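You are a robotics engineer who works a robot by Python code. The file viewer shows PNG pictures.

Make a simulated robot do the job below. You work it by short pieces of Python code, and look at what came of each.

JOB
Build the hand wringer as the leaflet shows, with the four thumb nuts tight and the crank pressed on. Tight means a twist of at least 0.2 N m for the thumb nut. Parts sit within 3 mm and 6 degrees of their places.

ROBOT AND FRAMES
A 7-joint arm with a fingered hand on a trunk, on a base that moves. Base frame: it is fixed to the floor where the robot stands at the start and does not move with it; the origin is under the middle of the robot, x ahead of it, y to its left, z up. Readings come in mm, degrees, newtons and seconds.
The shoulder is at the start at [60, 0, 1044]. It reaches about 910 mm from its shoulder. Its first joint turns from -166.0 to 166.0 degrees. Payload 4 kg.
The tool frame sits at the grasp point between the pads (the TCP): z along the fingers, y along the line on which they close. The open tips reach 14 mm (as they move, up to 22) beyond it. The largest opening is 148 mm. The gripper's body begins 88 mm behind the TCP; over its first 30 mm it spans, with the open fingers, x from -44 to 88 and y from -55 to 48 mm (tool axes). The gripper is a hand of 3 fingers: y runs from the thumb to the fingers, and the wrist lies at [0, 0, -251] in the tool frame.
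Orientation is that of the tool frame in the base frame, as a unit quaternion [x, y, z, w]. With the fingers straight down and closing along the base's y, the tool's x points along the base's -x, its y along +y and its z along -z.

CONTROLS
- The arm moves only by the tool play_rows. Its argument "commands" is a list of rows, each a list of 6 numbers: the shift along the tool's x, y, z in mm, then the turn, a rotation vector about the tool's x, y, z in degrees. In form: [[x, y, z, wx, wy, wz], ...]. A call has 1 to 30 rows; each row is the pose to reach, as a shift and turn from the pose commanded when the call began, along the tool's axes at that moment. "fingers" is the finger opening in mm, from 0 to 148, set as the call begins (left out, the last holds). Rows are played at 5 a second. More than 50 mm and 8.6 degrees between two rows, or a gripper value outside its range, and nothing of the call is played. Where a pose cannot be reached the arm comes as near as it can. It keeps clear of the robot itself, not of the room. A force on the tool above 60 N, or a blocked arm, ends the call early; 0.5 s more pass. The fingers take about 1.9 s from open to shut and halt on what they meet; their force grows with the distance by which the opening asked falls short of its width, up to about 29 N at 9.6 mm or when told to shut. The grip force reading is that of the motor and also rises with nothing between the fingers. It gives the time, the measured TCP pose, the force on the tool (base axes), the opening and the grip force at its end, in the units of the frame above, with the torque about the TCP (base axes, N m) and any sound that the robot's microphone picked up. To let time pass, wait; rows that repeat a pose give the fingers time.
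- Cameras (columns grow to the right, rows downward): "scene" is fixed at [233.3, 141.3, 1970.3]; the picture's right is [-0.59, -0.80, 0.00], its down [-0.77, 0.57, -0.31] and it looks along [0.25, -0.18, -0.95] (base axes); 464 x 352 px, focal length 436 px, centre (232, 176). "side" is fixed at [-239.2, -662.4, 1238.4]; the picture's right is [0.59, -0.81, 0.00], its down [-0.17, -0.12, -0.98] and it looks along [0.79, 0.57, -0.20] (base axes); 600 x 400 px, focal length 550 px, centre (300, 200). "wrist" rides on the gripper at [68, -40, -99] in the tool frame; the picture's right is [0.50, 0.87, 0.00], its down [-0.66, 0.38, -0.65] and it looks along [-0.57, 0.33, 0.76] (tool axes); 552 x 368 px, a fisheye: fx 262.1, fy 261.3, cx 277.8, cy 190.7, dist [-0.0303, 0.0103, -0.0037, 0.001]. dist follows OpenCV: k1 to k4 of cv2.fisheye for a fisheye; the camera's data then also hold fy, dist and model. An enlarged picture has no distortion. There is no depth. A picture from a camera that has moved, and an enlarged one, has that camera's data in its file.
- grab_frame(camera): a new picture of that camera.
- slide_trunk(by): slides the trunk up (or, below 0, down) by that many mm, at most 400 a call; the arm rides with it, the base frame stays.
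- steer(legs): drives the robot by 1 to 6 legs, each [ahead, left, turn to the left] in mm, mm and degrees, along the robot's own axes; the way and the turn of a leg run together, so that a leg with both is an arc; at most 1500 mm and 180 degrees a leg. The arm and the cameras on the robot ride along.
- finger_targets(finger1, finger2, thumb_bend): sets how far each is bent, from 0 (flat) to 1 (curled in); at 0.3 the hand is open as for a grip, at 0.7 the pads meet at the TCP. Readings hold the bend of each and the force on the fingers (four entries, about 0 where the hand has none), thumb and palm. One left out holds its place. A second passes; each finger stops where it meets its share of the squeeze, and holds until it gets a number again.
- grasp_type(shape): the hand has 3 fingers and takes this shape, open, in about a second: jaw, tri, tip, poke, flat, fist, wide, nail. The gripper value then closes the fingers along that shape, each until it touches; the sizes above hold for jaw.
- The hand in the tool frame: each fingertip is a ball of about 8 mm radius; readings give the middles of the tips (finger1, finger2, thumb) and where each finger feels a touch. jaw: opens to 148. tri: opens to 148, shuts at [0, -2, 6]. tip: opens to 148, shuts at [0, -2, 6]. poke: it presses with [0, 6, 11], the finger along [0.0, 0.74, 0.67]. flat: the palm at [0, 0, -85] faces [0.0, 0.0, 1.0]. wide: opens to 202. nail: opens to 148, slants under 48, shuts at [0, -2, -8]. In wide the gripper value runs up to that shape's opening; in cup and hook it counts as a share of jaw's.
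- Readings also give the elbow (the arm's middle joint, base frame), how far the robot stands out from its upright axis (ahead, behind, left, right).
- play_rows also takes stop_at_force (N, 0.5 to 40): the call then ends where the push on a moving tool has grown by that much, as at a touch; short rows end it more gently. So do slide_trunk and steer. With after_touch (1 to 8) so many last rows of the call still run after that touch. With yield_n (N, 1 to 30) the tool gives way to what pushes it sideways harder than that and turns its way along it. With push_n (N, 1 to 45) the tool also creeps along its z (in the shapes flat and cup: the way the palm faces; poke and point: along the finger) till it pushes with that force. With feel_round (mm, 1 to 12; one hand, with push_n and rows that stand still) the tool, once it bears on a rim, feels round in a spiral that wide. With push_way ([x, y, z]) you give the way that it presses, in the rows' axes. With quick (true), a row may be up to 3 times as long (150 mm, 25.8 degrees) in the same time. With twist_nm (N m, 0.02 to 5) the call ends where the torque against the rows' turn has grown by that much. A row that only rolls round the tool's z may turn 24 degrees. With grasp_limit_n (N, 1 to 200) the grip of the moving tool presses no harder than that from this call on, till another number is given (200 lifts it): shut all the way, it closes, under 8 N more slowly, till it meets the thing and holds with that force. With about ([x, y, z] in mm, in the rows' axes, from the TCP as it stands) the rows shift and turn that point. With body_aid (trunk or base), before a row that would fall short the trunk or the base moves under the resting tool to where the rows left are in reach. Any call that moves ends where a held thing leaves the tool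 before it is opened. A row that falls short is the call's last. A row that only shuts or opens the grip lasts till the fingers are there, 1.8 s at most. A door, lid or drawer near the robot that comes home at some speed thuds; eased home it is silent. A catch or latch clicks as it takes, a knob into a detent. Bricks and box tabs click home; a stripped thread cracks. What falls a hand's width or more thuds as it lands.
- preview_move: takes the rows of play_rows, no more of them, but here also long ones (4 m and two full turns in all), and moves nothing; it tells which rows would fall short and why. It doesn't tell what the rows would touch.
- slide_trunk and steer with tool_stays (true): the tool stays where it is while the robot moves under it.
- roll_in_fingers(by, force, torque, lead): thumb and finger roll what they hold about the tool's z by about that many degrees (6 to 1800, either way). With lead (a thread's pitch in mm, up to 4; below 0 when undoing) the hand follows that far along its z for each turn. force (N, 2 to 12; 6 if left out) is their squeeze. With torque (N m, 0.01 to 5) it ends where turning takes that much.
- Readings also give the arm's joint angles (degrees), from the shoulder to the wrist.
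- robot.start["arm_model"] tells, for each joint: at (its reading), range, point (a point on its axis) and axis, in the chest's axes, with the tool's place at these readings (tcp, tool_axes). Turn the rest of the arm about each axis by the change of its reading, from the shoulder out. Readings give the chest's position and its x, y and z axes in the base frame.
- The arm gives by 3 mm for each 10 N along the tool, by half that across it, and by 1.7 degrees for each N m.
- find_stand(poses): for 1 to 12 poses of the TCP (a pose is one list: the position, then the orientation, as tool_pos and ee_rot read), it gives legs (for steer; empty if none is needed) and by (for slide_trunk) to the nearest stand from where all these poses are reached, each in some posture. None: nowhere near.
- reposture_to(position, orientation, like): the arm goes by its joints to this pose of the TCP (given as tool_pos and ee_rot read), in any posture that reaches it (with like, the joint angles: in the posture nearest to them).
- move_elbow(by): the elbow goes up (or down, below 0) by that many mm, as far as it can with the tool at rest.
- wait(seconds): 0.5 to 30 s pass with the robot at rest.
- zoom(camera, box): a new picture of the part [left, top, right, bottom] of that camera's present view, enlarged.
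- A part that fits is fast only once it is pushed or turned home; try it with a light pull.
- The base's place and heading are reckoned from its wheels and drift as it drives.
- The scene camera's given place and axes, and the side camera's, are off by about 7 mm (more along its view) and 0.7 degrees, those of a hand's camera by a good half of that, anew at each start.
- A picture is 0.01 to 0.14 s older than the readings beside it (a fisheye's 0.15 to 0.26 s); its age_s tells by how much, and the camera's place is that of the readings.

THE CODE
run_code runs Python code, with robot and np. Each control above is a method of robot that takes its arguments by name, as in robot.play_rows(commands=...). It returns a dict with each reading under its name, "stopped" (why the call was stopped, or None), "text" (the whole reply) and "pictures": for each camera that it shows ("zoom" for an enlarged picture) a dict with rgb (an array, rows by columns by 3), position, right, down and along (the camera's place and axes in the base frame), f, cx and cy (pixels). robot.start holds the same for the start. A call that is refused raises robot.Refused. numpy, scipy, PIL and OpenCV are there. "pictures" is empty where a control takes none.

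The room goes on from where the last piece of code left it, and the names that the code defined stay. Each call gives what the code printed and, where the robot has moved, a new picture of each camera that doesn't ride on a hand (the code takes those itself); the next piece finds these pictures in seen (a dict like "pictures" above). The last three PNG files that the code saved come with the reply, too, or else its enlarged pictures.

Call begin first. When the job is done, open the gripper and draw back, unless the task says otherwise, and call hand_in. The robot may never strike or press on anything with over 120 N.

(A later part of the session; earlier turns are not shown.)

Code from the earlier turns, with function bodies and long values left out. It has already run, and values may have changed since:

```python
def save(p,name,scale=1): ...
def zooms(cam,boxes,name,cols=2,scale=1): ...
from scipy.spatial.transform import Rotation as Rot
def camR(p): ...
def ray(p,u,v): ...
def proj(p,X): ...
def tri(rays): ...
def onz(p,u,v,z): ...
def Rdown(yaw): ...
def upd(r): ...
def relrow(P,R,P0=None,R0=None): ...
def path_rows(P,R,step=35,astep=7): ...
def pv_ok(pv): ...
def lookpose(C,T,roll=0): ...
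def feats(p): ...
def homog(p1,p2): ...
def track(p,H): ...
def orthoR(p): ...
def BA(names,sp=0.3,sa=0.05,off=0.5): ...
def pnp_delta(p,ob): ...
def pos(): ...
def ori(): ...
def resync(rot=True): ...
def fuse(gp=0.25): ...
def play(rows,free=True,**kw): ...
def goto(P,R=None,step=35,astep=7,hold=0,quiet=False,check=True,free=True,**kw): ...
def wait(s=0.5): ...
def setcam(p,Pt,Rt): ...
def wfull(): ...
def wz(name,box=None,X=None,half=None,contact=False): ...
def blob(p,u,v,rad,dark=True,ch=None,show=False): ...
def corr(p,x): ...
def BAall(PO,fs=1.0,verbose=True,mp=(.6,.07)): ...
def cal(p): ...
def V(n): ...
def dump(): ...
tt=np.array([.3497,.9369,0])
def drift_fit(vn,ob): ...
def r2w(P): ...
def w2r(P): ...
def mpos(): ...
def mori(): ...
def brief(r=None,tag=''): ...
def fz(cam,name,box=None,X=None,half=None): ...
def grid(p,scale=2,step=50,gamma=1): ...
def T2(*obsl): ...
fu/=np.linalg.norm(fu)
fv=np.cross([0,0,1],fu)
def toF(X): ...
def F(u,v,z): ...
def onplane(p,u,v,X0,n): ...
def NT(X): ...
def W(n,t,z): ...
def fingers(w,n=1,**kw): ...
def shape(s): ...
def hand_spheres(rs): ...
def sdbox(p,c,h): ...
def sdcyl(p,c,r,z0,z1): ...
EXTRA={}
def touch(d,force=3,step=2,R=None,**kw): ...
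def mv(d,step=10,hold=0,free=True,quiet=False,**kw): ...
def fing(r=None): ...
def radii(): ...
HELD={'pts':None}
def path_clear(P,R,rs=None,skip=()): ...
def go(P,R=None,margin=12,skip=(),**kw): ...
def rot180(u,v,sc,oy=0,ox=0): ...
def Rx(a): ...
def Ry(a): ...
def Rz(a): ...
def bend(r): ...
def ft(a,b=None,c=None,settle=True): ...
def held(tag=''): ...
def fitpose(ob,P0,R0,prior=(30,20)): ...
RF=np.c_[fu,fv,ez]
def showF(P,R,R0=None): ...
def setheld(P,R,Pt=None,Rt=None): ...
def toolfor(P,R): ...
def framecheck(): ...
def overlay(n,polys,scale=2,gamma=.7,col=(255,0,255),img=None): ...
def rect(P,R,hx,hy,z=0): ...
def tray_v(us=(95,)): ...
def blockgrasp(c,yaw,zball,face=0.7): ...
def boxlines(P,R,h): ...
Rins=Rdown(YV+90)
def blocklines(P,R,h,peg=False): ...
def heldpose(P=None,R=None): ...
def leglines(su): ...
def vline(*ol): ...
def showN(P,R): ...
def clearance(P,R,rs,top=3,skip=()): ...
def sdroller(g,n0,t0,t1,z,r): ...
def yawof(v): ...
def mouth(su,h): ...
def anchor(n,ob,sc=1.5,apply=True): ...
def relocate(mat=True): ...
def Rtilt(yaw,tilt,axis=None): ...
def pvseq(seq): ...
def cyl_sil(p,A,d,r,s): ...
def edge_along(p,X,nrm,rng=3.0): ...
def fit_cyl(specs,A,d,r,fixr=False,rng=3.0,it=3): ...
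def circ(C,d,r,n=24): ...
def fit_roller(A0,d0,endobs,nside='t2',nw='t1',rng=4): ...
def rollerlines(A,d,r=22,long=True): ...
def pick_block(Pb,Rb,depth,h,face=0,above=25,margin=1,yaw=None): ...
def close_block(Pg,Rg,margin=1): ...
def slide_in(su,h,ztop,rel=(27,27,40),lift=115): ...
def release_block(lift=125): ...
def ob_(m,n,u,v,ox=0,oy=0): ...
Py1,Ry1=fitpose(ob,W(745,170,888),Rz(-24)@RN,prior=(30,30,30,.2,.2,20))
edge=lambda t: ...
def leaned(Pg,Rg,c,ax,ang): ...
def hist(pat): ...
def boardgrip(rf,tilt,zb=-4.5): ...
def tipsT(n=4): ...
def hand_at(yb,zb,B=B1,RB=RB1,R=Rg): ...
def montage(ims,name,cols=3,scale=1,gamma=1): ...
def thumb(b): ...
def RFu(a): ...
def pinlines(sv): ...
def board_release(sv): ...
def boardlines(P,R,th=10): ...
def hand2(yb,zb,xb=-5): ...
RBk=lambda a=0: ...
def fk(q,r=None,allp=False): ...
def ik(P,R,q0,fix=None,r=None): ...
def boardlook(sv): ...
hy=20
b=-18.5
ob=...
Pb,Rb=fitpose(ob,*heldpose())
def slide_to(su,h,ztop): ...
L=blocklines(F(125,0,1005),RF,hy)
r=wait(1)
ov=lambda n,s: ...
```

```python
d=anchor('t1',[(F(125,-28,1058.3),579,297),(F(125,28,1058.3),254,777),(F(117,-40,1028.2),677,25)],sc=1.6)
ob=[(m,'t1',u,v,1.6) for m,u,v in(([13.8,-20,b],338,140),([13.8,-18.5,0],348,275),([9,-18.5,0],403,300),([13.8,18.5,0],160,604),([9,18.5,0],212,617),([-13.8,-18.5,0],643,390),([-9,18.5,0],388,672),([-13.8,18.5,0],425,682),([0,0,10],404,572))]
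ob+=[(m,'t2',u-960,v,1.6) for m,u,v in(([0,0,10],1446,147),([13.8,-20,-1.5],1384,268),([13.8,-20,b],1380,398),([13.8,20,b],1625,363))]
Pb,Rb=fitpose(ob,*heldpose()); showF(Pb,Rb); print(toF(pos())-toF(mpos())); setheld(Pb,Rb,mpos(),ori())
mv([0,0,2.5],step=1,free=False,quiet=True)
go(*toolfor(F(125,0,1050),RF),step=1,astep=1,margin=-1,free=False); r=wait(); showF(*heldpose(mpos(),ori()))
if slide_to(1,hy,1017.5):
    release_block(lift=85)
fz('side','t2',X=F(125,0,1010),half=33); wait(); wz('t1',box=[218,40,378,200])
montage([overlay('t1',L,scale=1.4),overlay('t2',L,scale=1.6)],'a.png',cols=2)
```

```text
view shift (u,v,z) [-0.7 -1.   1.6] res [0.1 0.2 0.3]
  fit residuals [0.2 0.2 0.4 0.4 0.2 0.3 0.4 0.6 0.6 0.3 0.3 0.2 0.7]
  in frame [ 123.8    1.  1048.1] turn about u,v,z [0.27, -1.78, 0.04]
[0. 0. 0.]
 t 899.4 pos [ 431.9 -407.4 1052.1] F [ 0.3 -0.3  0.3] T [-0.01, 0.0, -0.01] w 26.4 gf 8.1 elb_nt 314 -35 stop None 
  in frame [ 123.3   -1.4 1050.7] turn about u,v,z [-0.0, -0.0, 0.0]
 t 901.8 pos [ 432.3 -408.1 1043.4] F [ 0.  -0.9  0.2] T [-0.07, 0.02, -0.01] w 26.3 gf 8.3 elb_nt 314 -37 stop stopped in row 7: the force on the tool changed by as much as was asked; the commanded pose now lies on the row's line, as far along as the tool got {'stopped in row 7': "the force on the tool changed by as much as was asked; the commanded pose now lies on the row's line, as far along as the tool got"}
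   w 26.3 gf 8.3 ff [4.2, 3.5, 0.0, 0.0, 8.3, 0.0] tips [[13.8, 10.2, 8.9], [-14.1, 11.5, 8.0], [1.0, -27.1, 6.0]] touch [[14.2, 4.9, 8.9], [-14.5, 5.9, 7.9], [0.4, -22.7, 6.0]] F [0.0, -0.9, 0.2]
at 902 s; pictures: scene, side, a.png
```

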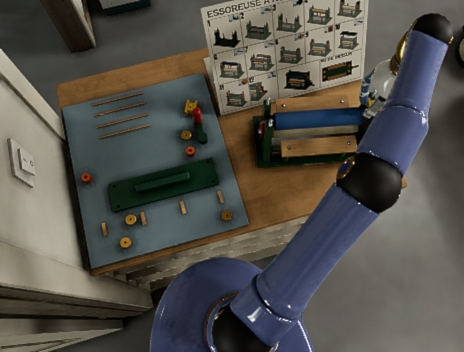

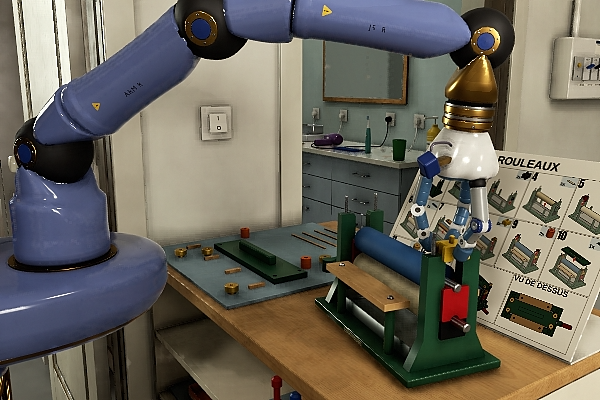

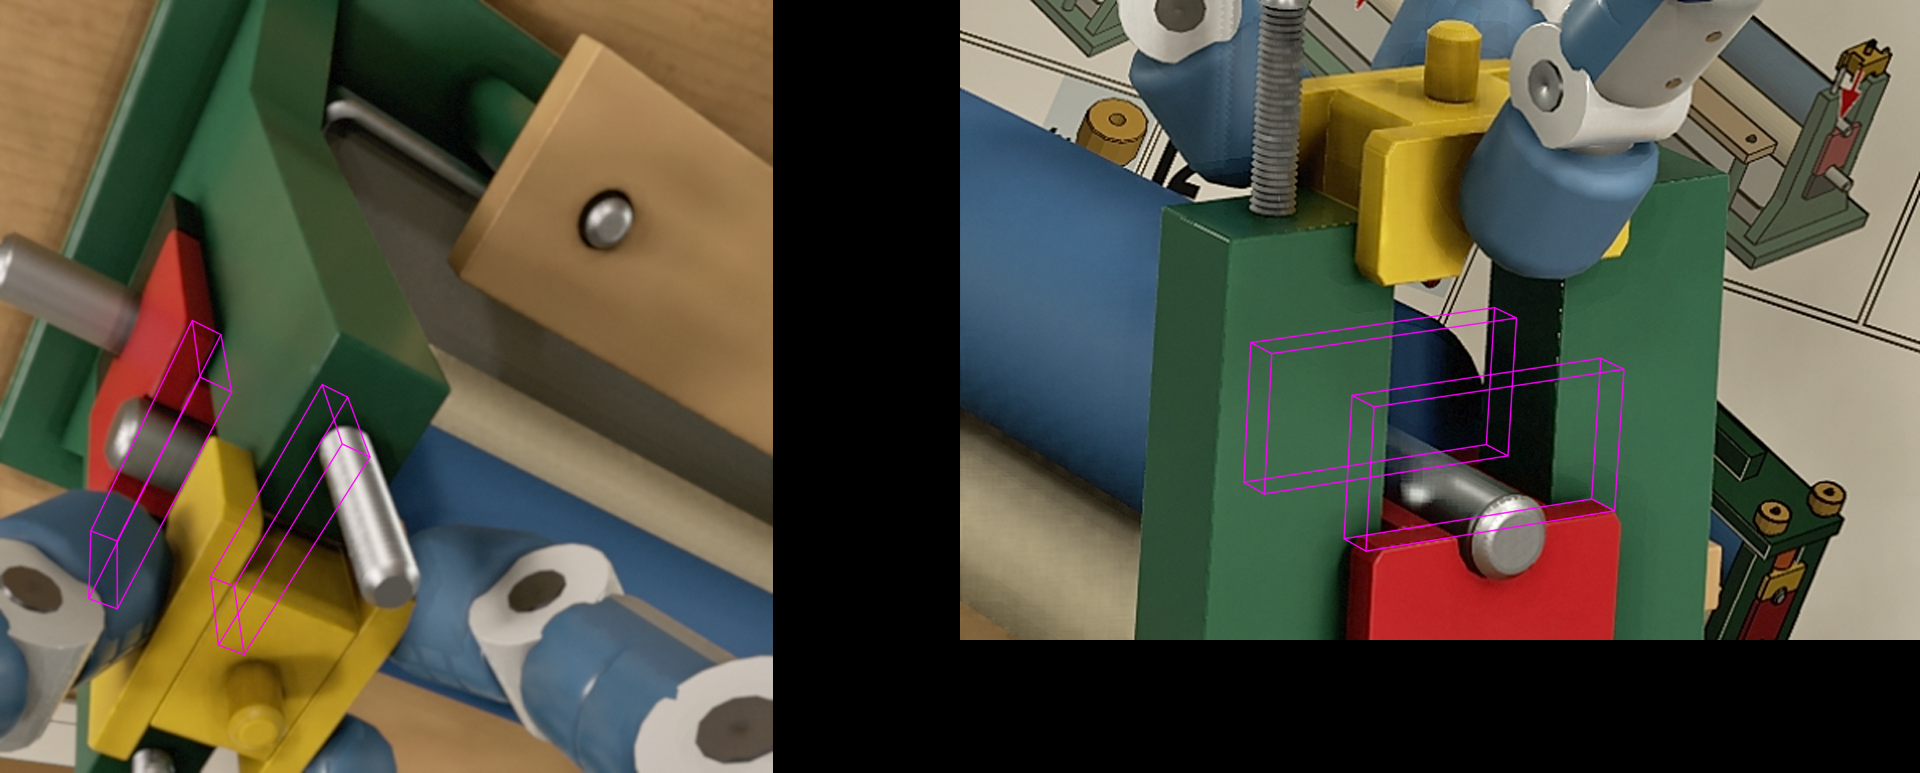

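```python
r=wait(); fing(r)
r=go(pos()+[0,0,-5],step=1,margin=-1,stop_at_force=3,free=False); r=wait(); fing(r); print(toF(heldpose(mpos(),ori())[0]))
if np.linalg.norm(r['mean force'])<2:
    dz=1017.5-toF(heldpose()[0])[2]
    r=go(pos()+[0,0,dz],step=2,margin=-1,stop_at_force=3,free=False); s_=r['stopped']; r=wait(); fing(r); print(toF(heldpose(mpos(),ori())[0]))
    if not s_: release_block(lift=85)
fz('side','t2',X=F(125,0,1010),half=33); wait(); wz('t1',box=[218,40,378,200])
montage([overlay('t1',L,scale=1.4),overlay('t2',L,scale=1.6)],'a.png',cols=2)
```

```text
w 26.6 gf 7.7 ff [4.2, 3.6, 0.0, 0.1, 8.3, 0.1] tips [[13.8, 10.2, 8.9], [-14.1, 11.5, 8.0], [1.0, -27.1, 6.0]] touch [[13.5, 4.2, 9.4], [-13.7, 6.4, 8.6], [0.0, -22.9, 5.6]] F [0.05, -1.04, -0.17]
 t 904.1 pos [ 433.2 -408.9 1038.7] F [ 0.2 -0.6 -0.5] T [0.0, 0.04, 0.0] w 26.6 gf 7.4 elb_nt 314 -38 stop None 
   w 26.6 gf 8.4 ff [4.3, 3.7, 0.0, 0.0, 7.9, 0.0] tips [[13.7, 11.4, 10.3], [-14.1, 11.5, 8.0], [1.0, -27.1, 6.0]] touch [[14.3, 4.4, 8.7], [-13.5, 6.6, 8.3], [0.5, -23.1, 6.3]] F [-0.27, -0.26, -0.18]
[ 123.9    0.4 1037.1]
 t 907.5 pos [ 434.5 -408.7 1020.3] F [1.3 1.3 1.3] T [0.0, -0.05, -0.03] w 27.1 gf 5.4 elb_nt 313 -36 stop stopped in row 10: the force on the tool changed by as much as was asked; the commanded pose now lies on the row's line, as far along as the tool got {'stopped in row 10': "the force on the tool changed by as much as was asked; the commanded pose now lies on the row's line, as far along as the tool got"}
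   w 27.1 gf 5.4 ff [3.6, 3.1, 0.0, 0.1, 4.0, 0.0] tips [[14.3, 10.3, 8.8], [-14.6, 10.8, 8.3], [0.1, -30.1, 5.5]] touch [[14.1, 3.6, 9.3], [-13.3, 9.3, 11.5], [-0.1, -24.3, 7.3]] F [1.32, 0.96, 1.01]
[ 123.1    1.3 1019. ]
at 909 s; pictures: scene, side, a.png
```

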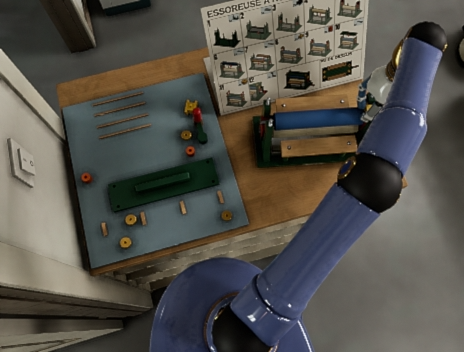

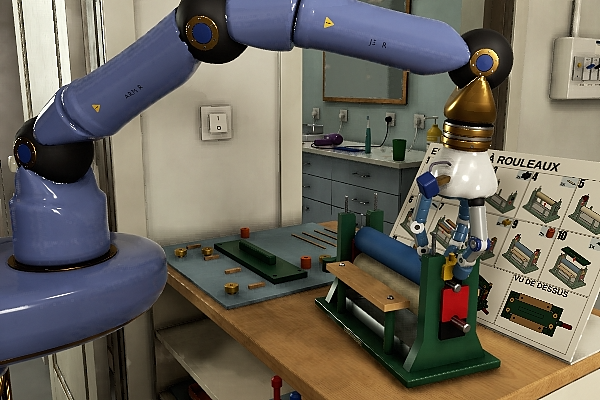

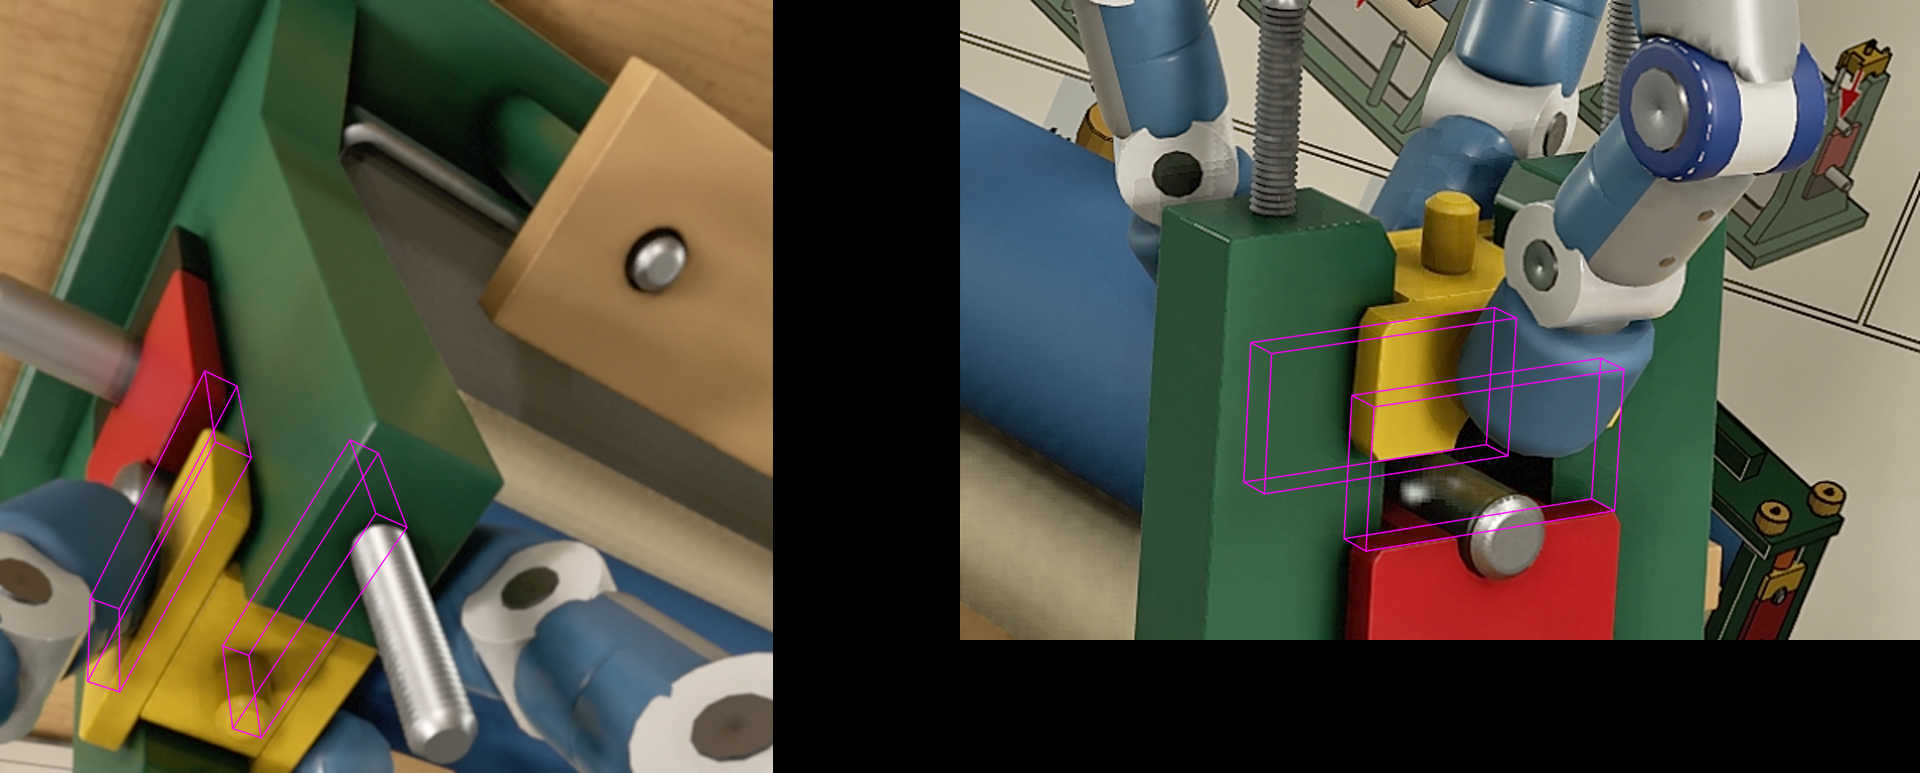

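```python
release_block(lift=85)
fz('side','t2',X=F(125,0,1010),half=33); wait(); wz('t1',box=[218,60,378,220])
montage([overlay('t1',L,scale=1.4),overlay('t2',L,scale=1.6)],'a.png',cols=2)
```

```text
w 45.9 gf 0.1 ff [0.0, 0.0, 0.0, 0.0, 0.0, 0.1] tips [[24.8, 13.9, 6.0], [-24.5, 13.9, 6.3], [-0.5, -41.6, 6.1]] touch None F [0.17, 0.03, 0.11]
 t 914.3 pos [ 433.2 -408.6 1105.4] F [-0.5  0.2  0.7] T [0.02, 0.01, -0.02] w 46.1 gf 0.0 elb_nt 321 -27 stop None 
   w 46.1 gf 0.0 ff [0.0, 0.1, 0.1, 0.0, 0.0, 0.1] tips [[24.8, 13.9, 6.0], [-24.5, 13.9, 6.3], [-0.5, -41.6, 6.1]] touch None F [-0.5, 0.2, 0.7]
at 915 s; pictures: scene, side, a.png
```

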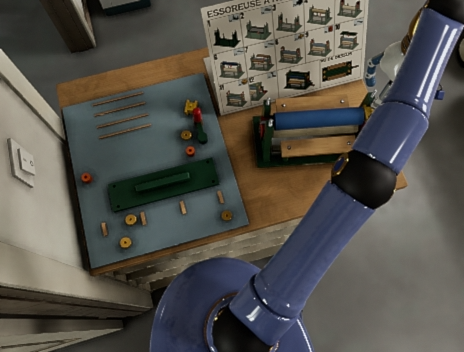

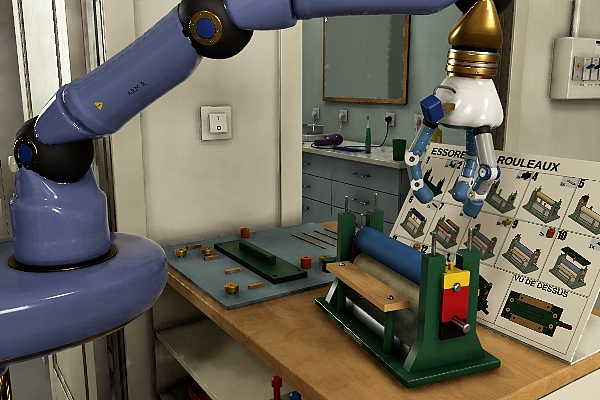

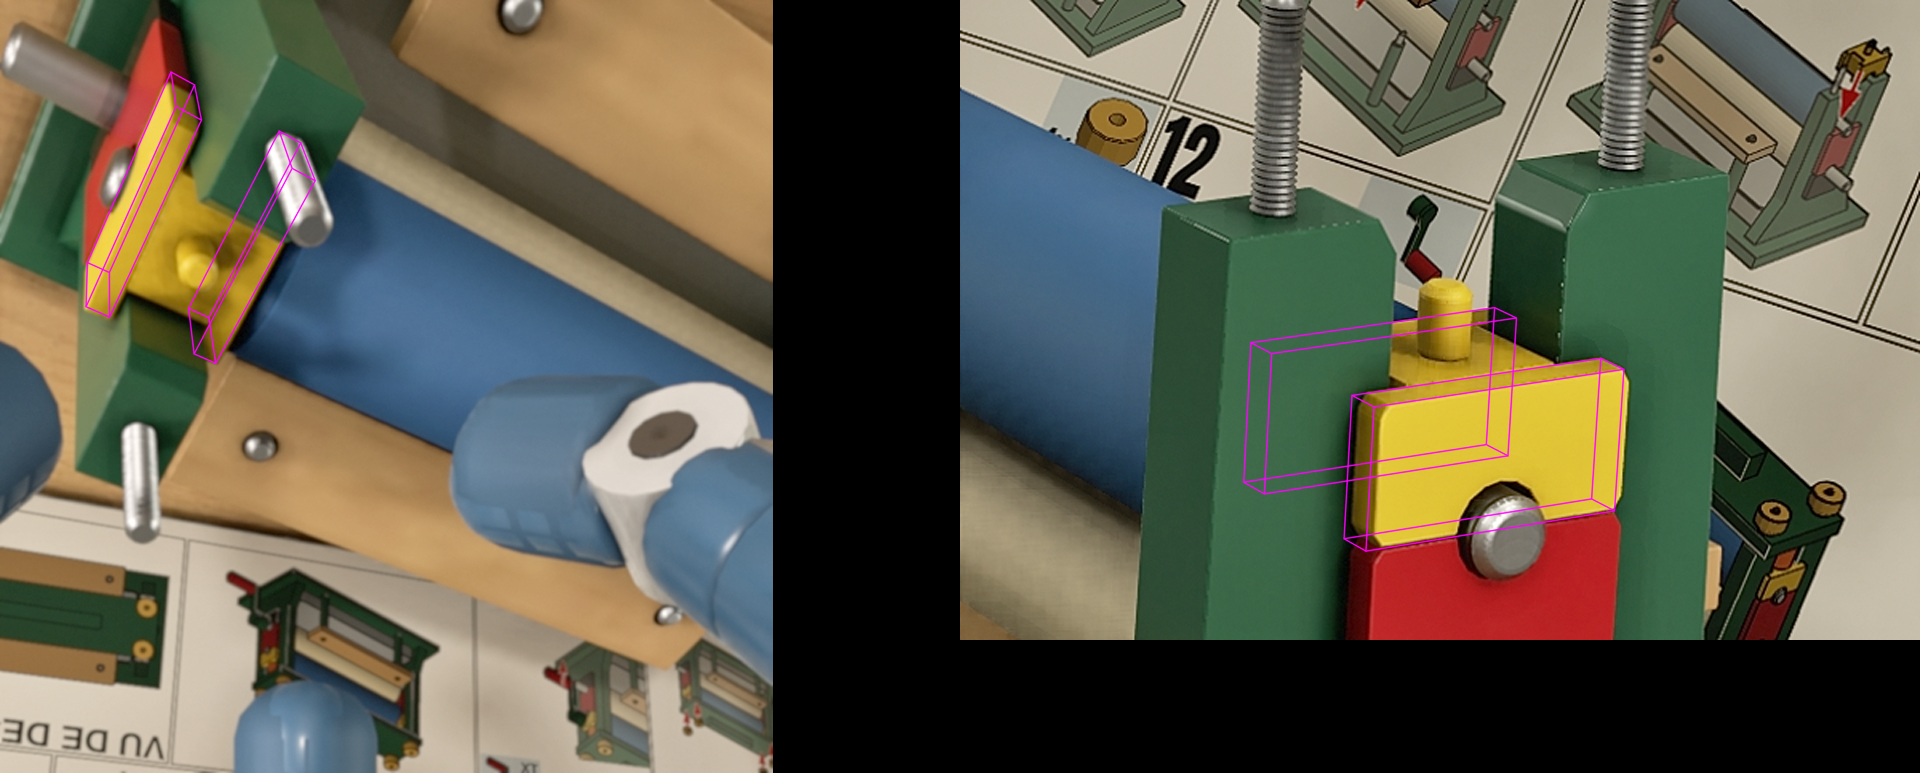

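```python
EXTRA.pop('yel1'); EXTRA['yelF']=lambda f,g: np.minimum(sdbox(f,[125,0,995],[13.8,20,10]),sdbox(f,[-125,0,995],[13.8,20,10]))
Py1[2]=888.3
go(F(0,0,1120),Rins); go(W(640,200,1080),Rdown(45)); go(W(740,200,1000),Rdown(45))
Pg,Rg=pick_block(Py1,Ry1,6.5,hy)
fz('scene','t2',X=Py1,half=29)
montage([overlay('t1',blocklines(Py1,Ry1,hy),gamma=.6,scale=1.5),overlay('t2',blocklines(Py1,Ry1,hy),gamma=.6,scale=1.6)],'a.png',cols=2)
```

```text
 t 916.1 pos [ 493.  -311.6 1121. ] F [-0.4 -0.8 -0.3] T [0.0, 0.02, -0.03] w 46.1 gf 0.0 elb_nt 289 46 stop None 
  off by [-4.7  2.2 -1.3] [-0.   0.3  0.5]
 t 918.5 pos [ 664.8  -34.3 1078.7] F [0.4 0.2 0. ] T [0.03, -0.01, 0.02] w 46.1 gf 0.1 elb_nt 331 151 stop None 
 t 919.8 pos [ 765.4  -72.8 1000.2] F [ 0.  -0.1 -0.1] T [-0.02, -0.04, -0.01] w 46.1 gf 0.0 elb_nt 434 158 stop None 
[(5.8, 'mat', 2), (16.5, 'crank', 20), (22.8, 'leaflet', 21), (39.1, 'nutA', 1)]
  off by [ 2.7 -2.4  2.3] [ 0.1 -0.4 -0.2]
 t 923.0 pos [768.4 -92.1 921.6] F [0.6 0.6 1.2] T [0.02, 0.02, -0.03] w 45.3 gf 0.0 elb_nt 452 149 stop None
at 923 s; pictures: scene, side, a.png
```

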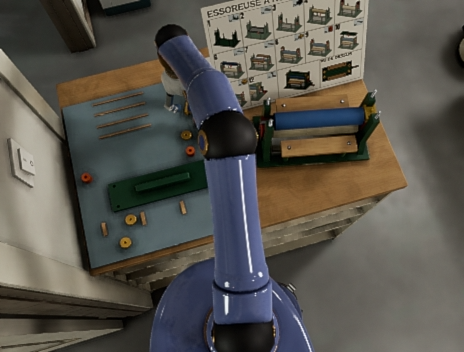

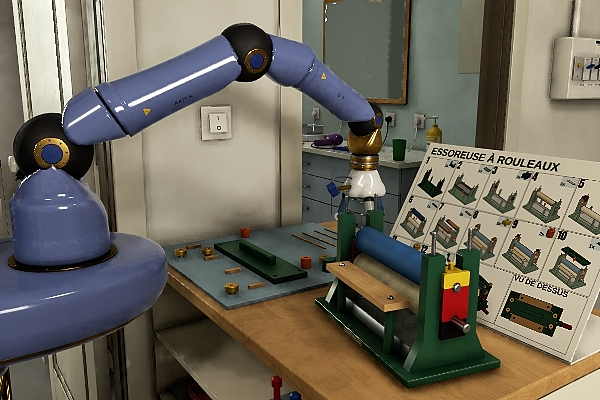

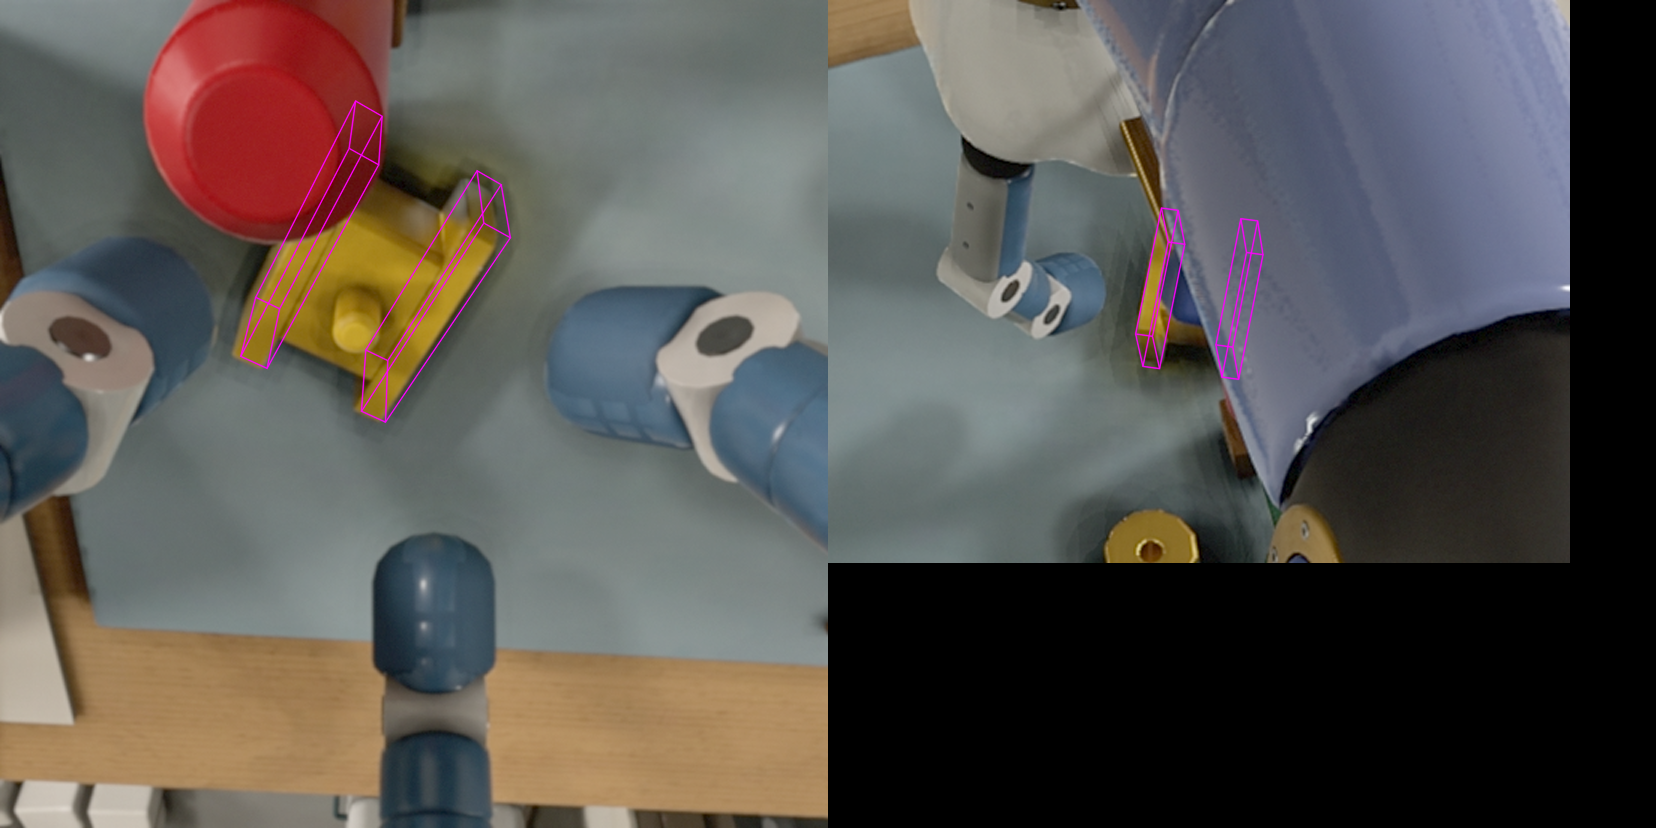

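```python
close_block(Pg,Rg); held()
Ph,Rh=Py1-Ry1[:,0]*5.5,Rot.from_rotvec(np.radians(-4)*Ry1[:,1]).as_matrix()@Ry1; setheld(Ph,Rh)
r=mv([0,0,10],step=2,hold=2,free=False); fing(r); held()
go(pos()+[0,0,90]+tt*15,step=12,margin=-3); go(W(600,150,1120),Rins); held()
go(*toolfor(F(-125,0,1064+hy+25),RF),margin=8); held()
go(*toolfor(F(-125,0,1064+hy+6),RF),margin=5,step=8); r=wait(); held(); fing(r)
wz('t1',box=[208,115,348,255]); fz('side','t2',X=F(-125,0,1075),half=33)
montage([grid(V('t1'),1.6,gamma=.7),grid(V('t2'),1.6,gamma=.7)],'a.png',cols=2)
```

```text
t 926.4 pos [766.9 -88.3 887.2] F [ 0.4 -0.4 -0.7] T [0.01, 0.04, 0.02] w 45.3 gf 0.0 elb_nt 457 148 stop None 
   w 45.3 gf 0.0 ff [0.0, 0.0, 0.0, 0.0, 0.1, 0.1] tips [[23.2, 12.9, 5.6], [-23.0, 13.4, 5.9], [0.4, -42.7, 5.7]] touch None F [0.4, -0.4, -0.7]
   w 39.7 gf 0.0 ff [0.1, 0.0, 0.0, 0.0, 0.0, 0.0] tips [[18.0, 10.5, 6.3], [-17.9, 10.4, 6.2], [0.6, -41.1, 6.3]] touch None F [0.48, 0.11, 0.02]
   w 26.8 gf 7.4 ff [3.6, 3.8, 0.0, 0.1, 7.8, 0.1] tips [[12.3, 11.0, 9.6], [-14.2, 9.8, 8.9], [-0.4, -29.2, 7.2]] touch [[13.8, 5.2, 9.0], [-14.5, 4.0, 9.1], [-0.1, -23.6, 7.2]] F [-0.38, -0.35, 2.44]
 t 931.0 pos [766.  -88.  896.2] F [-0.3  0.3  0. ] T [0.0, -0.02, -0.02] w 26.8 gf 7.2 elb_nt 455 150 stop None 
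   w 26.8 gf 7.2 ff [3.6, 3.8, 0.1, 0.0, 7.4, 0.0] tips [[12.3, 11.0, 9.6], [-16.0, 11.2, 9.0], [-0.4, -29.2, 7.2]] touch [[14.0, 4.6, 9.6], [-13.8, 5.1, 9.0], [0.4, -23.0, 6.9]] F [0.07, -0.3, -0.12]
 t 933.1 pos [771.6 -74.9 986.9] F [1.1 0.3 0. ] T [0.03, 0.0, -0.02] w 26.8 gf 7.1 elb_nt 439 160 stop None 
 t 934.7 pos [ 613.2  -67.8 1117.8] F [-0.5  0.4 -0.5] T [0.04, 0.01, -0.01] w 26.8 gf 8.0 elb_nt 283 150 stop None 
 t 935.9 pos [ 565.6 -196.5 1110.9] F [ 0.4 -0.3 -0.7] T [-0.04, 0.01, -0.03] w 26.8 gf 7.0 elb_nt 289 89 stop None 
 t 937.0 pos [ 567.8 -197.9 1090.8] F [0.8 0.4 0.5] T [0.0, -0.02, -0.02] w 26.8 gf 7.3 elb_nt 294 86 stop None 
   w 26.8 gf 6.9 ff [3.5, 3.8, 0.1, 0.0, 7.3, 0.1] tips [[12.3, 11.0, 9.6], [-13.8, 11.0, 8.8], [-0.4, -29.2, 7.2]] touch [[13.1, 4.9, 9.2], [-13.5, 4.5, 8.0], [0.6, -23.1, 7.6]] F [0.21, -0.11, -0.07]
at 938 s; pictures: scene, side, a.png
```

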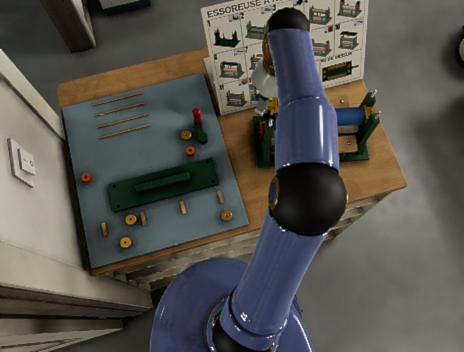

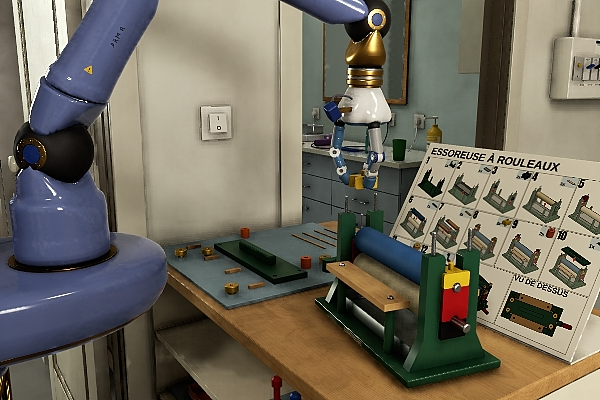

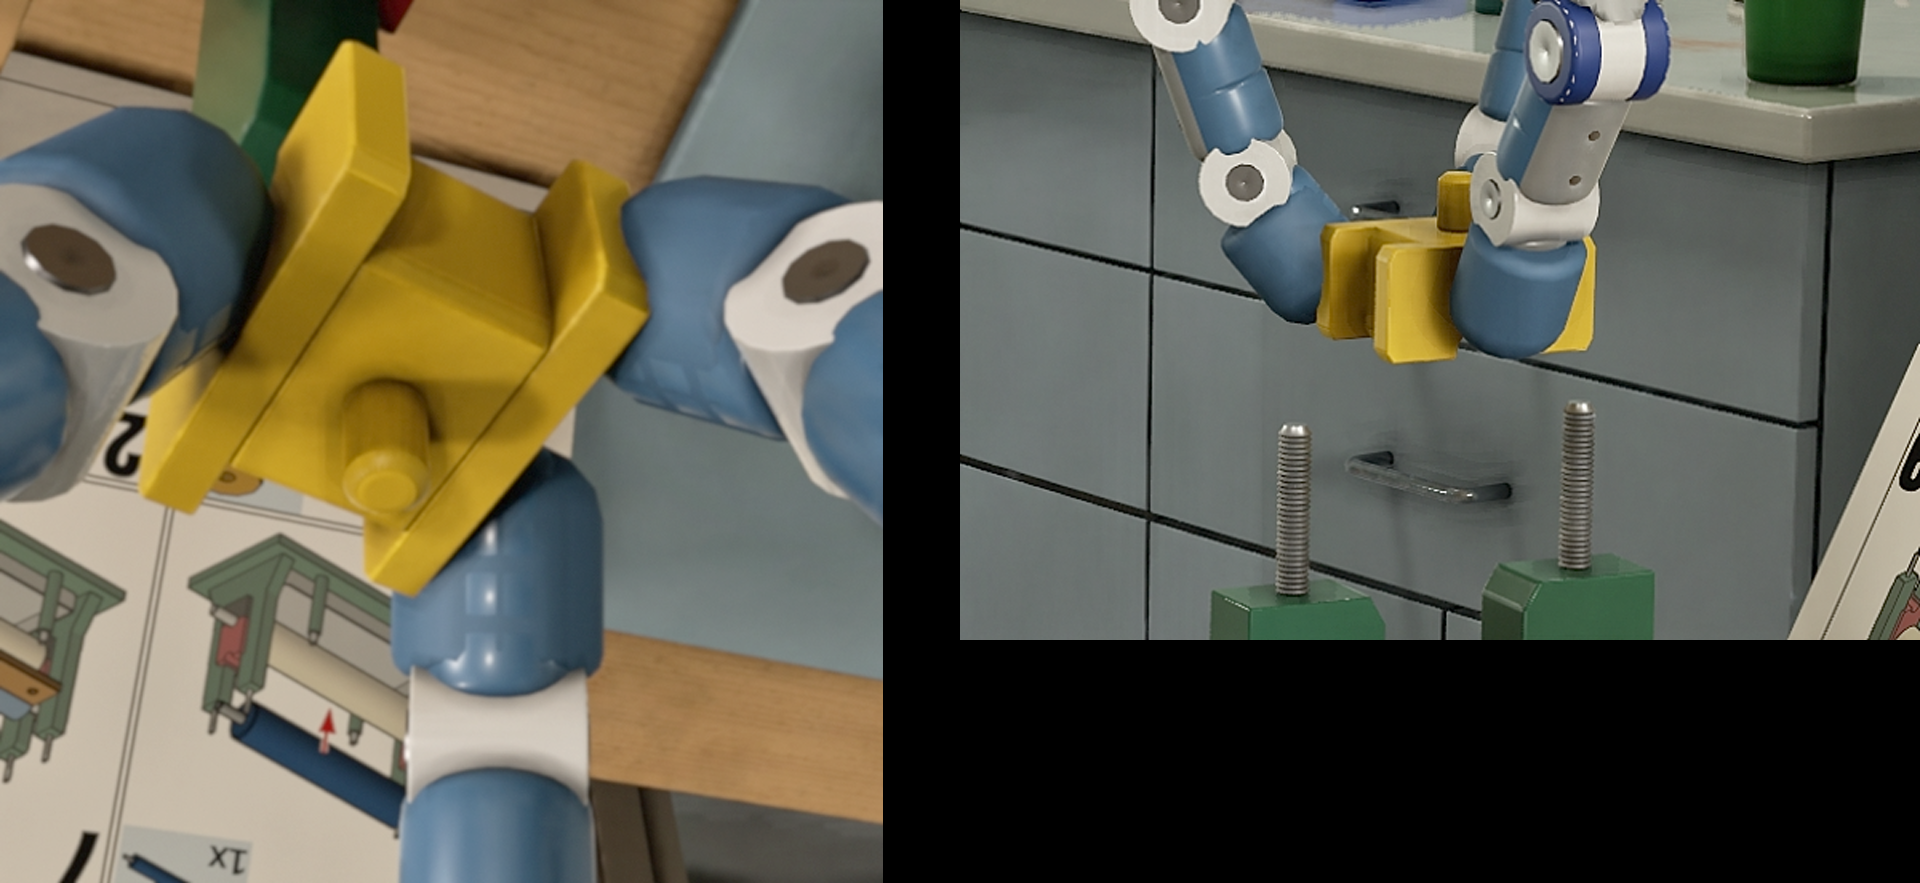

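```python
ob=[(m,'t1',u,v,1.6) for m,u,v in(([13.8,-20,b],344,40),([9,-20,b],400,64),([13.8,-18.5,0],350,172),([9,-18.5,0],405,199),([13.8,18.5,0],143,497),([9,18.5,0],192,513),([-9,-20,b],575,160),([-13.8,-20,b],627,182),([-9,-18.5,0],602,284),([-13.8,-18.5,0],649,311),([-9,18.5,0],371,583),([-13.8,18.5,0],412,597),([0,0,10],386,488))]
ob+=[(m,'t2',u-960,v,1.6) for m,u,v in(([0,0,10],1458,173),([13.8,-20,-1.5],1389,257),([13.8,-20,b],1389,356),([13.8,20,b],1592,342),([13.8,20,-1.5],1595,244),([-13.8,-20,-1.5],1322,232),([-13.8,-20,b],1318,327))]
Pb,Rb=fitpose(ob,*heldpose()); showF(Pb,Rb); setheld(Pb,Rb,0.5*(pos()+mpos()),ori()); print(HELD['p'])
for z in(1025,1020,1017): print(z,clearance(*toolfor(F(-125,0,z),RF),radii(),3),clearance(*toolfor(F(-125,0,z),RF),[28,28,41],2))
mouth(-1,hy)
```

```text
fit residuals [0.4 0.1 0.6 0.5 0.4 0.4 0.5 0.4 0.9 0.6 0.2 0.2 0.5 0.3 0.5 0.7 0.3 0.  1.  0.6]
  in frame [-124.5    2.5 1090.8] turn about u,v,z [0.33, 0.11, -0.98]
[-1.6 -8.9 -0.9]
1025 [(1.3, 'leg-1-1', 2), (1.8, 'blueF', 22), (2.4, 'leg-1+1', 12)] [(1.0, 'blueF', 22), (6.9, 'leg-1-1', 2)]
1020 [(-3.2, 'blueF', 22), (1.1, 'yelF', 22), (1.3, 'leg-1-1', 2)] [(-4.0, 'blueF', 22), (6.1, 'yelF', 12)]
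1017 [(-6.2, 'blueF', 22), (-0.9, 'yelF', 22), (1.3, 'leg-1-1', 2)] [(-7.0, 'blueF', 22), (4.2, 'yelF', 12)]
 t 938.4 pos [ 567.2 -194.6 1084.4] F [-1.9  0.4 -0.7] T [-0.02, -0.02, 0.01] w 26.8 gf 7.5 elb_nt 294 82 stop None 
 t 940.6 pos [ 566.4 -195.5 1049.3] F [ 0.  -0.3 -0.4] T [0.01, -0.02, 0.0] w 26.8 gf 7.2 elb_nt 304 77 stop None
at 941 s; pictures: scene, side, a.png
```

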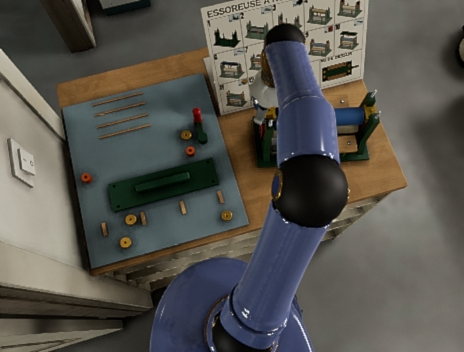

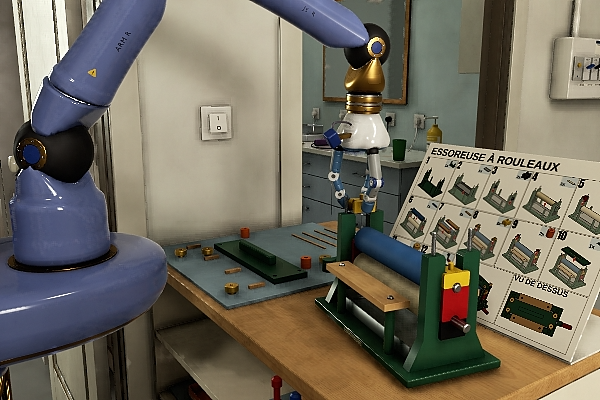

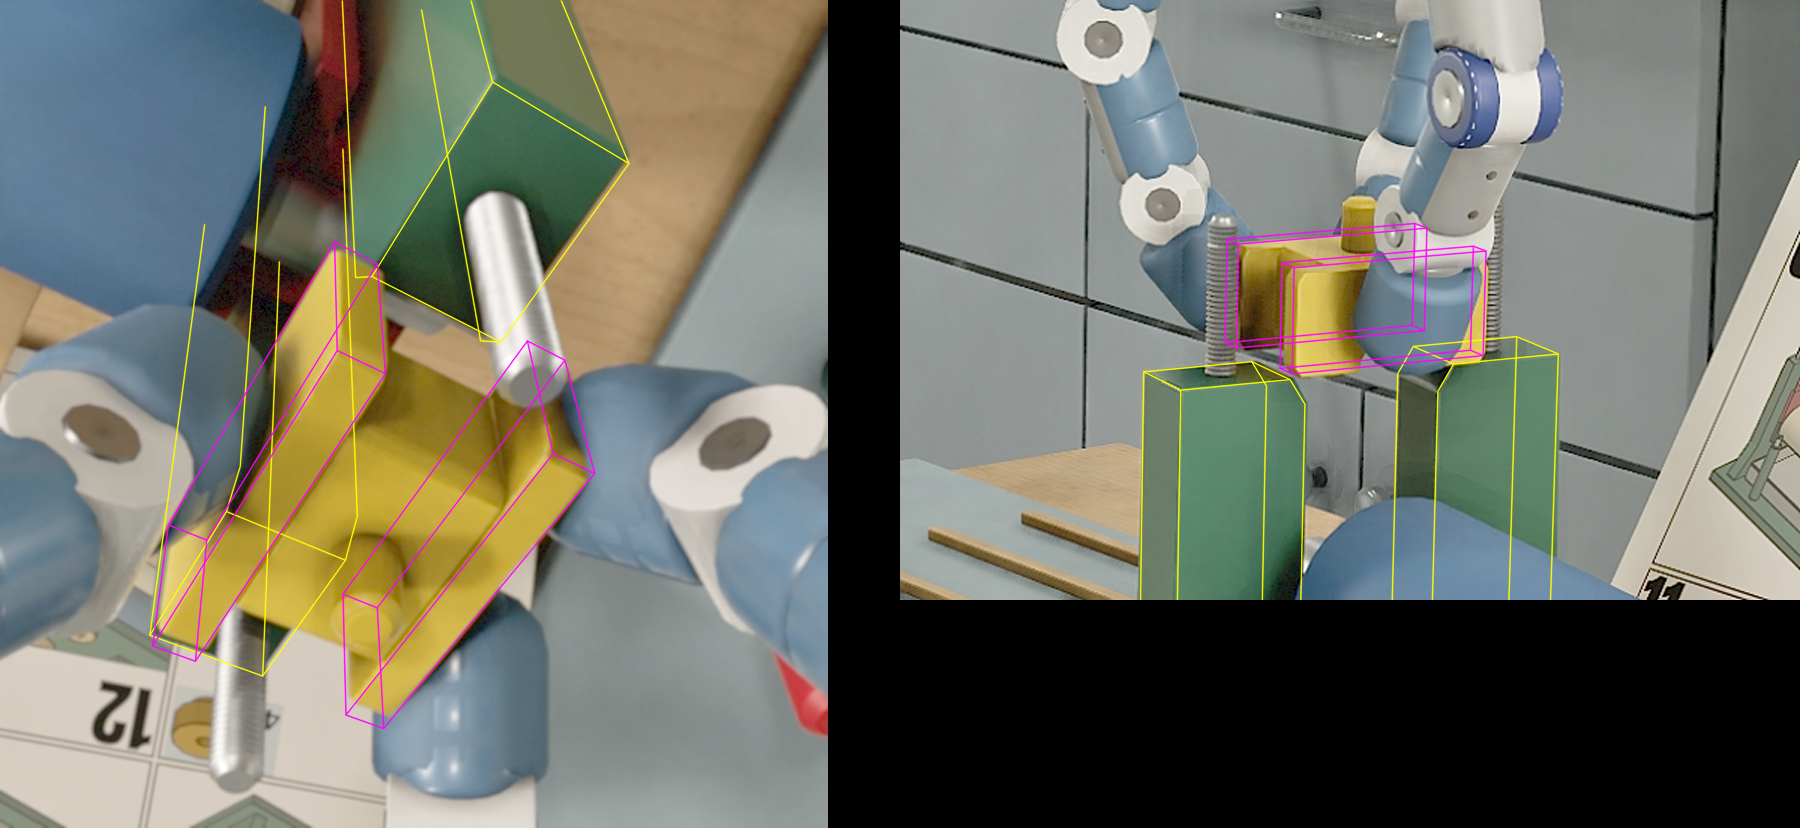

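```python
setheld(heldpose()[0]-0.6*fu+0.3*fv,heldpose()[1])
go(*toolfor(F(-125,0,1050),RF),step=1,margin=-1,free=False)
ok=slide_to(-1,hy,1025.5); r=wait(); fing(r)
if ok: release_block(lift=80)
fz('side','t2',X=F(-125,0,1010),half=33); wait(); wz('t1',box=[218,60,378,220])
L=blocklines(F(-125,0,1005),RF,hy)
montage([overlay('t1',L,scale=1.4),overlay('t2',L,scale=1.6)],'a.png',cols=2)
```

```text
t 941.8 pos [ 563.4 -196.5 1049.5] F [-0.7 -1.3  0. ] T [-0.01, 0.0, 0.0] w 26.8 gf 7.3 elb_nt 301 79 stop None 
 t 943.0 pos [ 563.9 -195.8 1048.7] F [-0.5 -0.1  1.8] T [0.0, 0.01, 0.03] w 26.9 gf 7.6 elb_nt 301 79 stop stopped in row 3: the force on the tool changed by as much as was asked; the commanded pose now lies on the row's line, as far along as the tool got {'stopped in row 3': "the force on the tool changed by as much as was asked; the commanded pose now lies on the row's line, as far along as the tool got"}
   w 26.9 gf 7.6 ff [3.6, 4.0, 0.0, 0.1, 7.6, 0.1] tips [[12.3, 11.0, 9.6], [-13.8, 11.0, 8.8], [-0.4, -29.2, 7.2]] touch [[13.5, 4.8, 9.2], [-14.2, 5.2, 8.6], [-0.6, -22.9, 7.2]] F [-0.5, -0.1, 1.8]
   w 26.9 gf 8.0 ff [3.5, 4.0, 0.0, 0.0, 7.6, 0.1] tips [[12.3, 11.0, 9.6], [-13.8, 11.0, 8.8], [-0.4, -29.2, 7.2]] touch [[13.4, 5.6, 8.3], [-14.0, 4.6, 9.4], [-1.0, -23.4, 7.1]] F [0.03, -0.1, 1.26]
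at 944 s; pictures: scene, side, a.png
```

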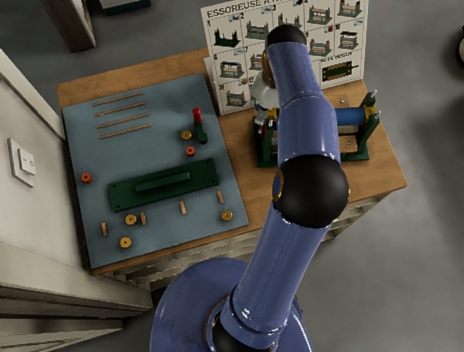

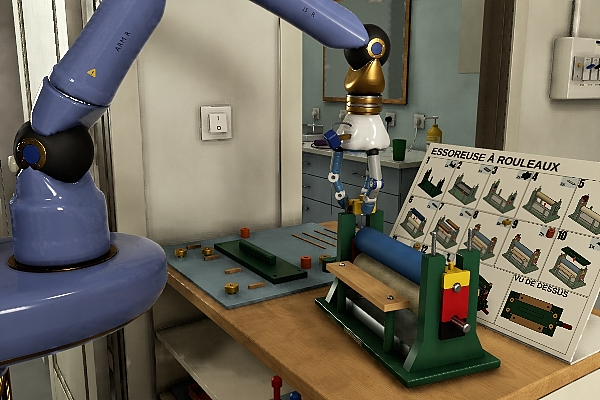

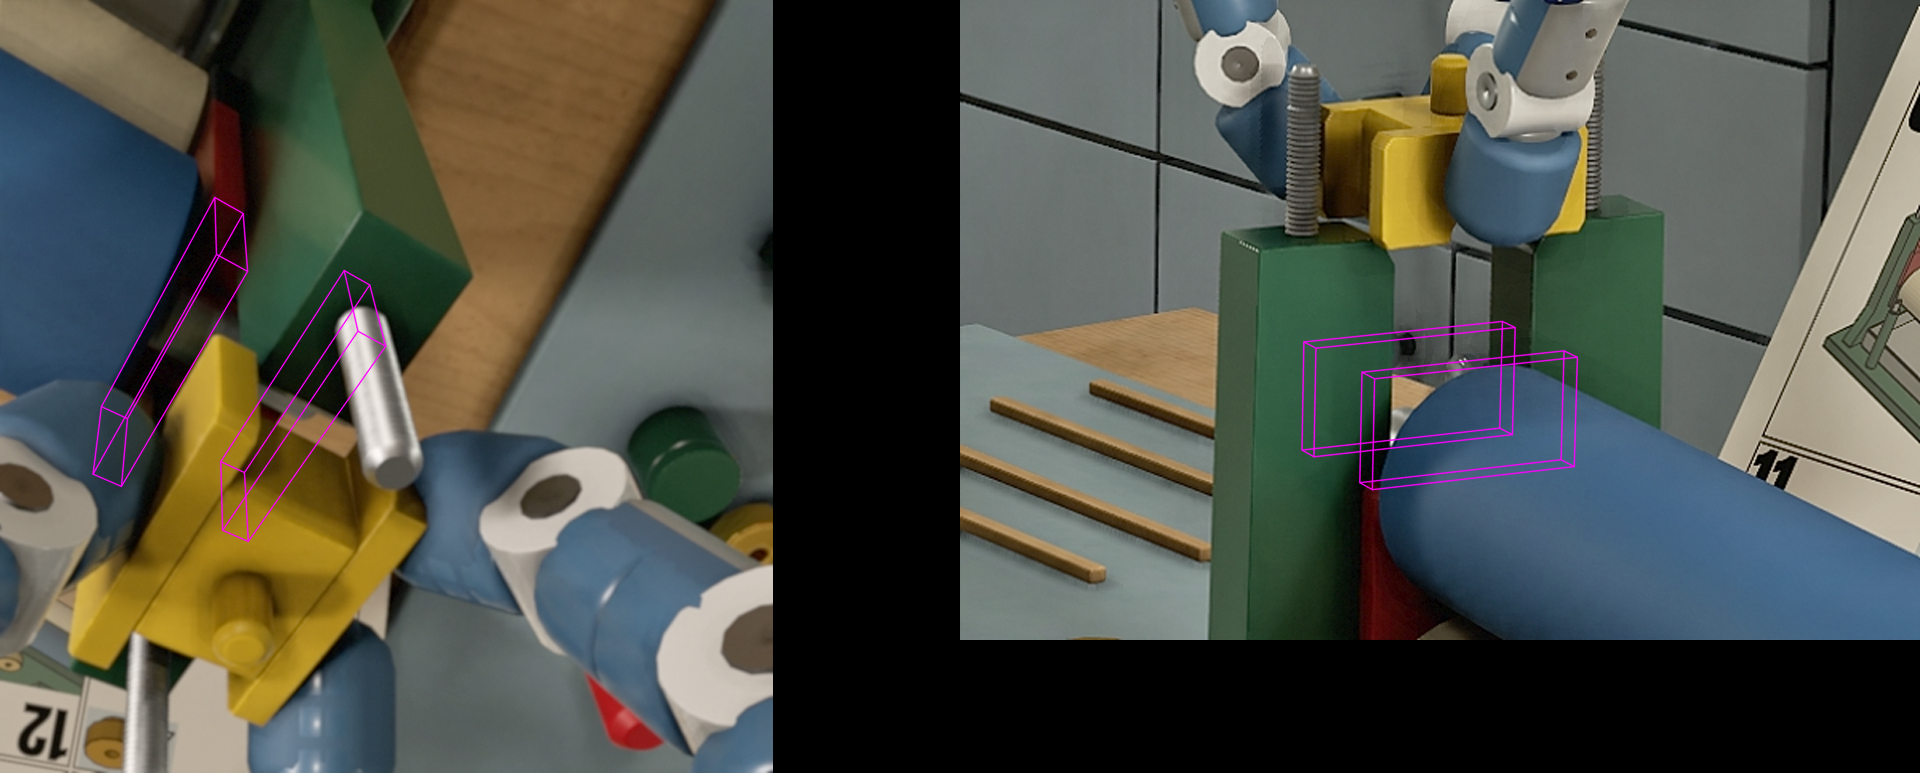

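```python
wz('t1',box=[208,100,348,240],contact=True); fz('side','t2',X=F(-125,0,1035),half=33); fz('scene','t3',X=F(-125,0,1035),half=29)
montage([grid(V('t1'),1.6,gamma=.6),grid(V('t2'),1.7,gamma=.6)],'a.png',cols=2); montage([overlay('t3',leglines(-1),scale=2,col=(0,255,255))],'b.png',cols=1)
r=wait(2); print(r['mean force'],r['wrist_torque'])
```

```text
too large (2040, 883)
[-0.13, 0.01, 0.94] [0.01, 0.02, 0.02]
at 946 s; pictures: scene, side, a.png, b.png
```

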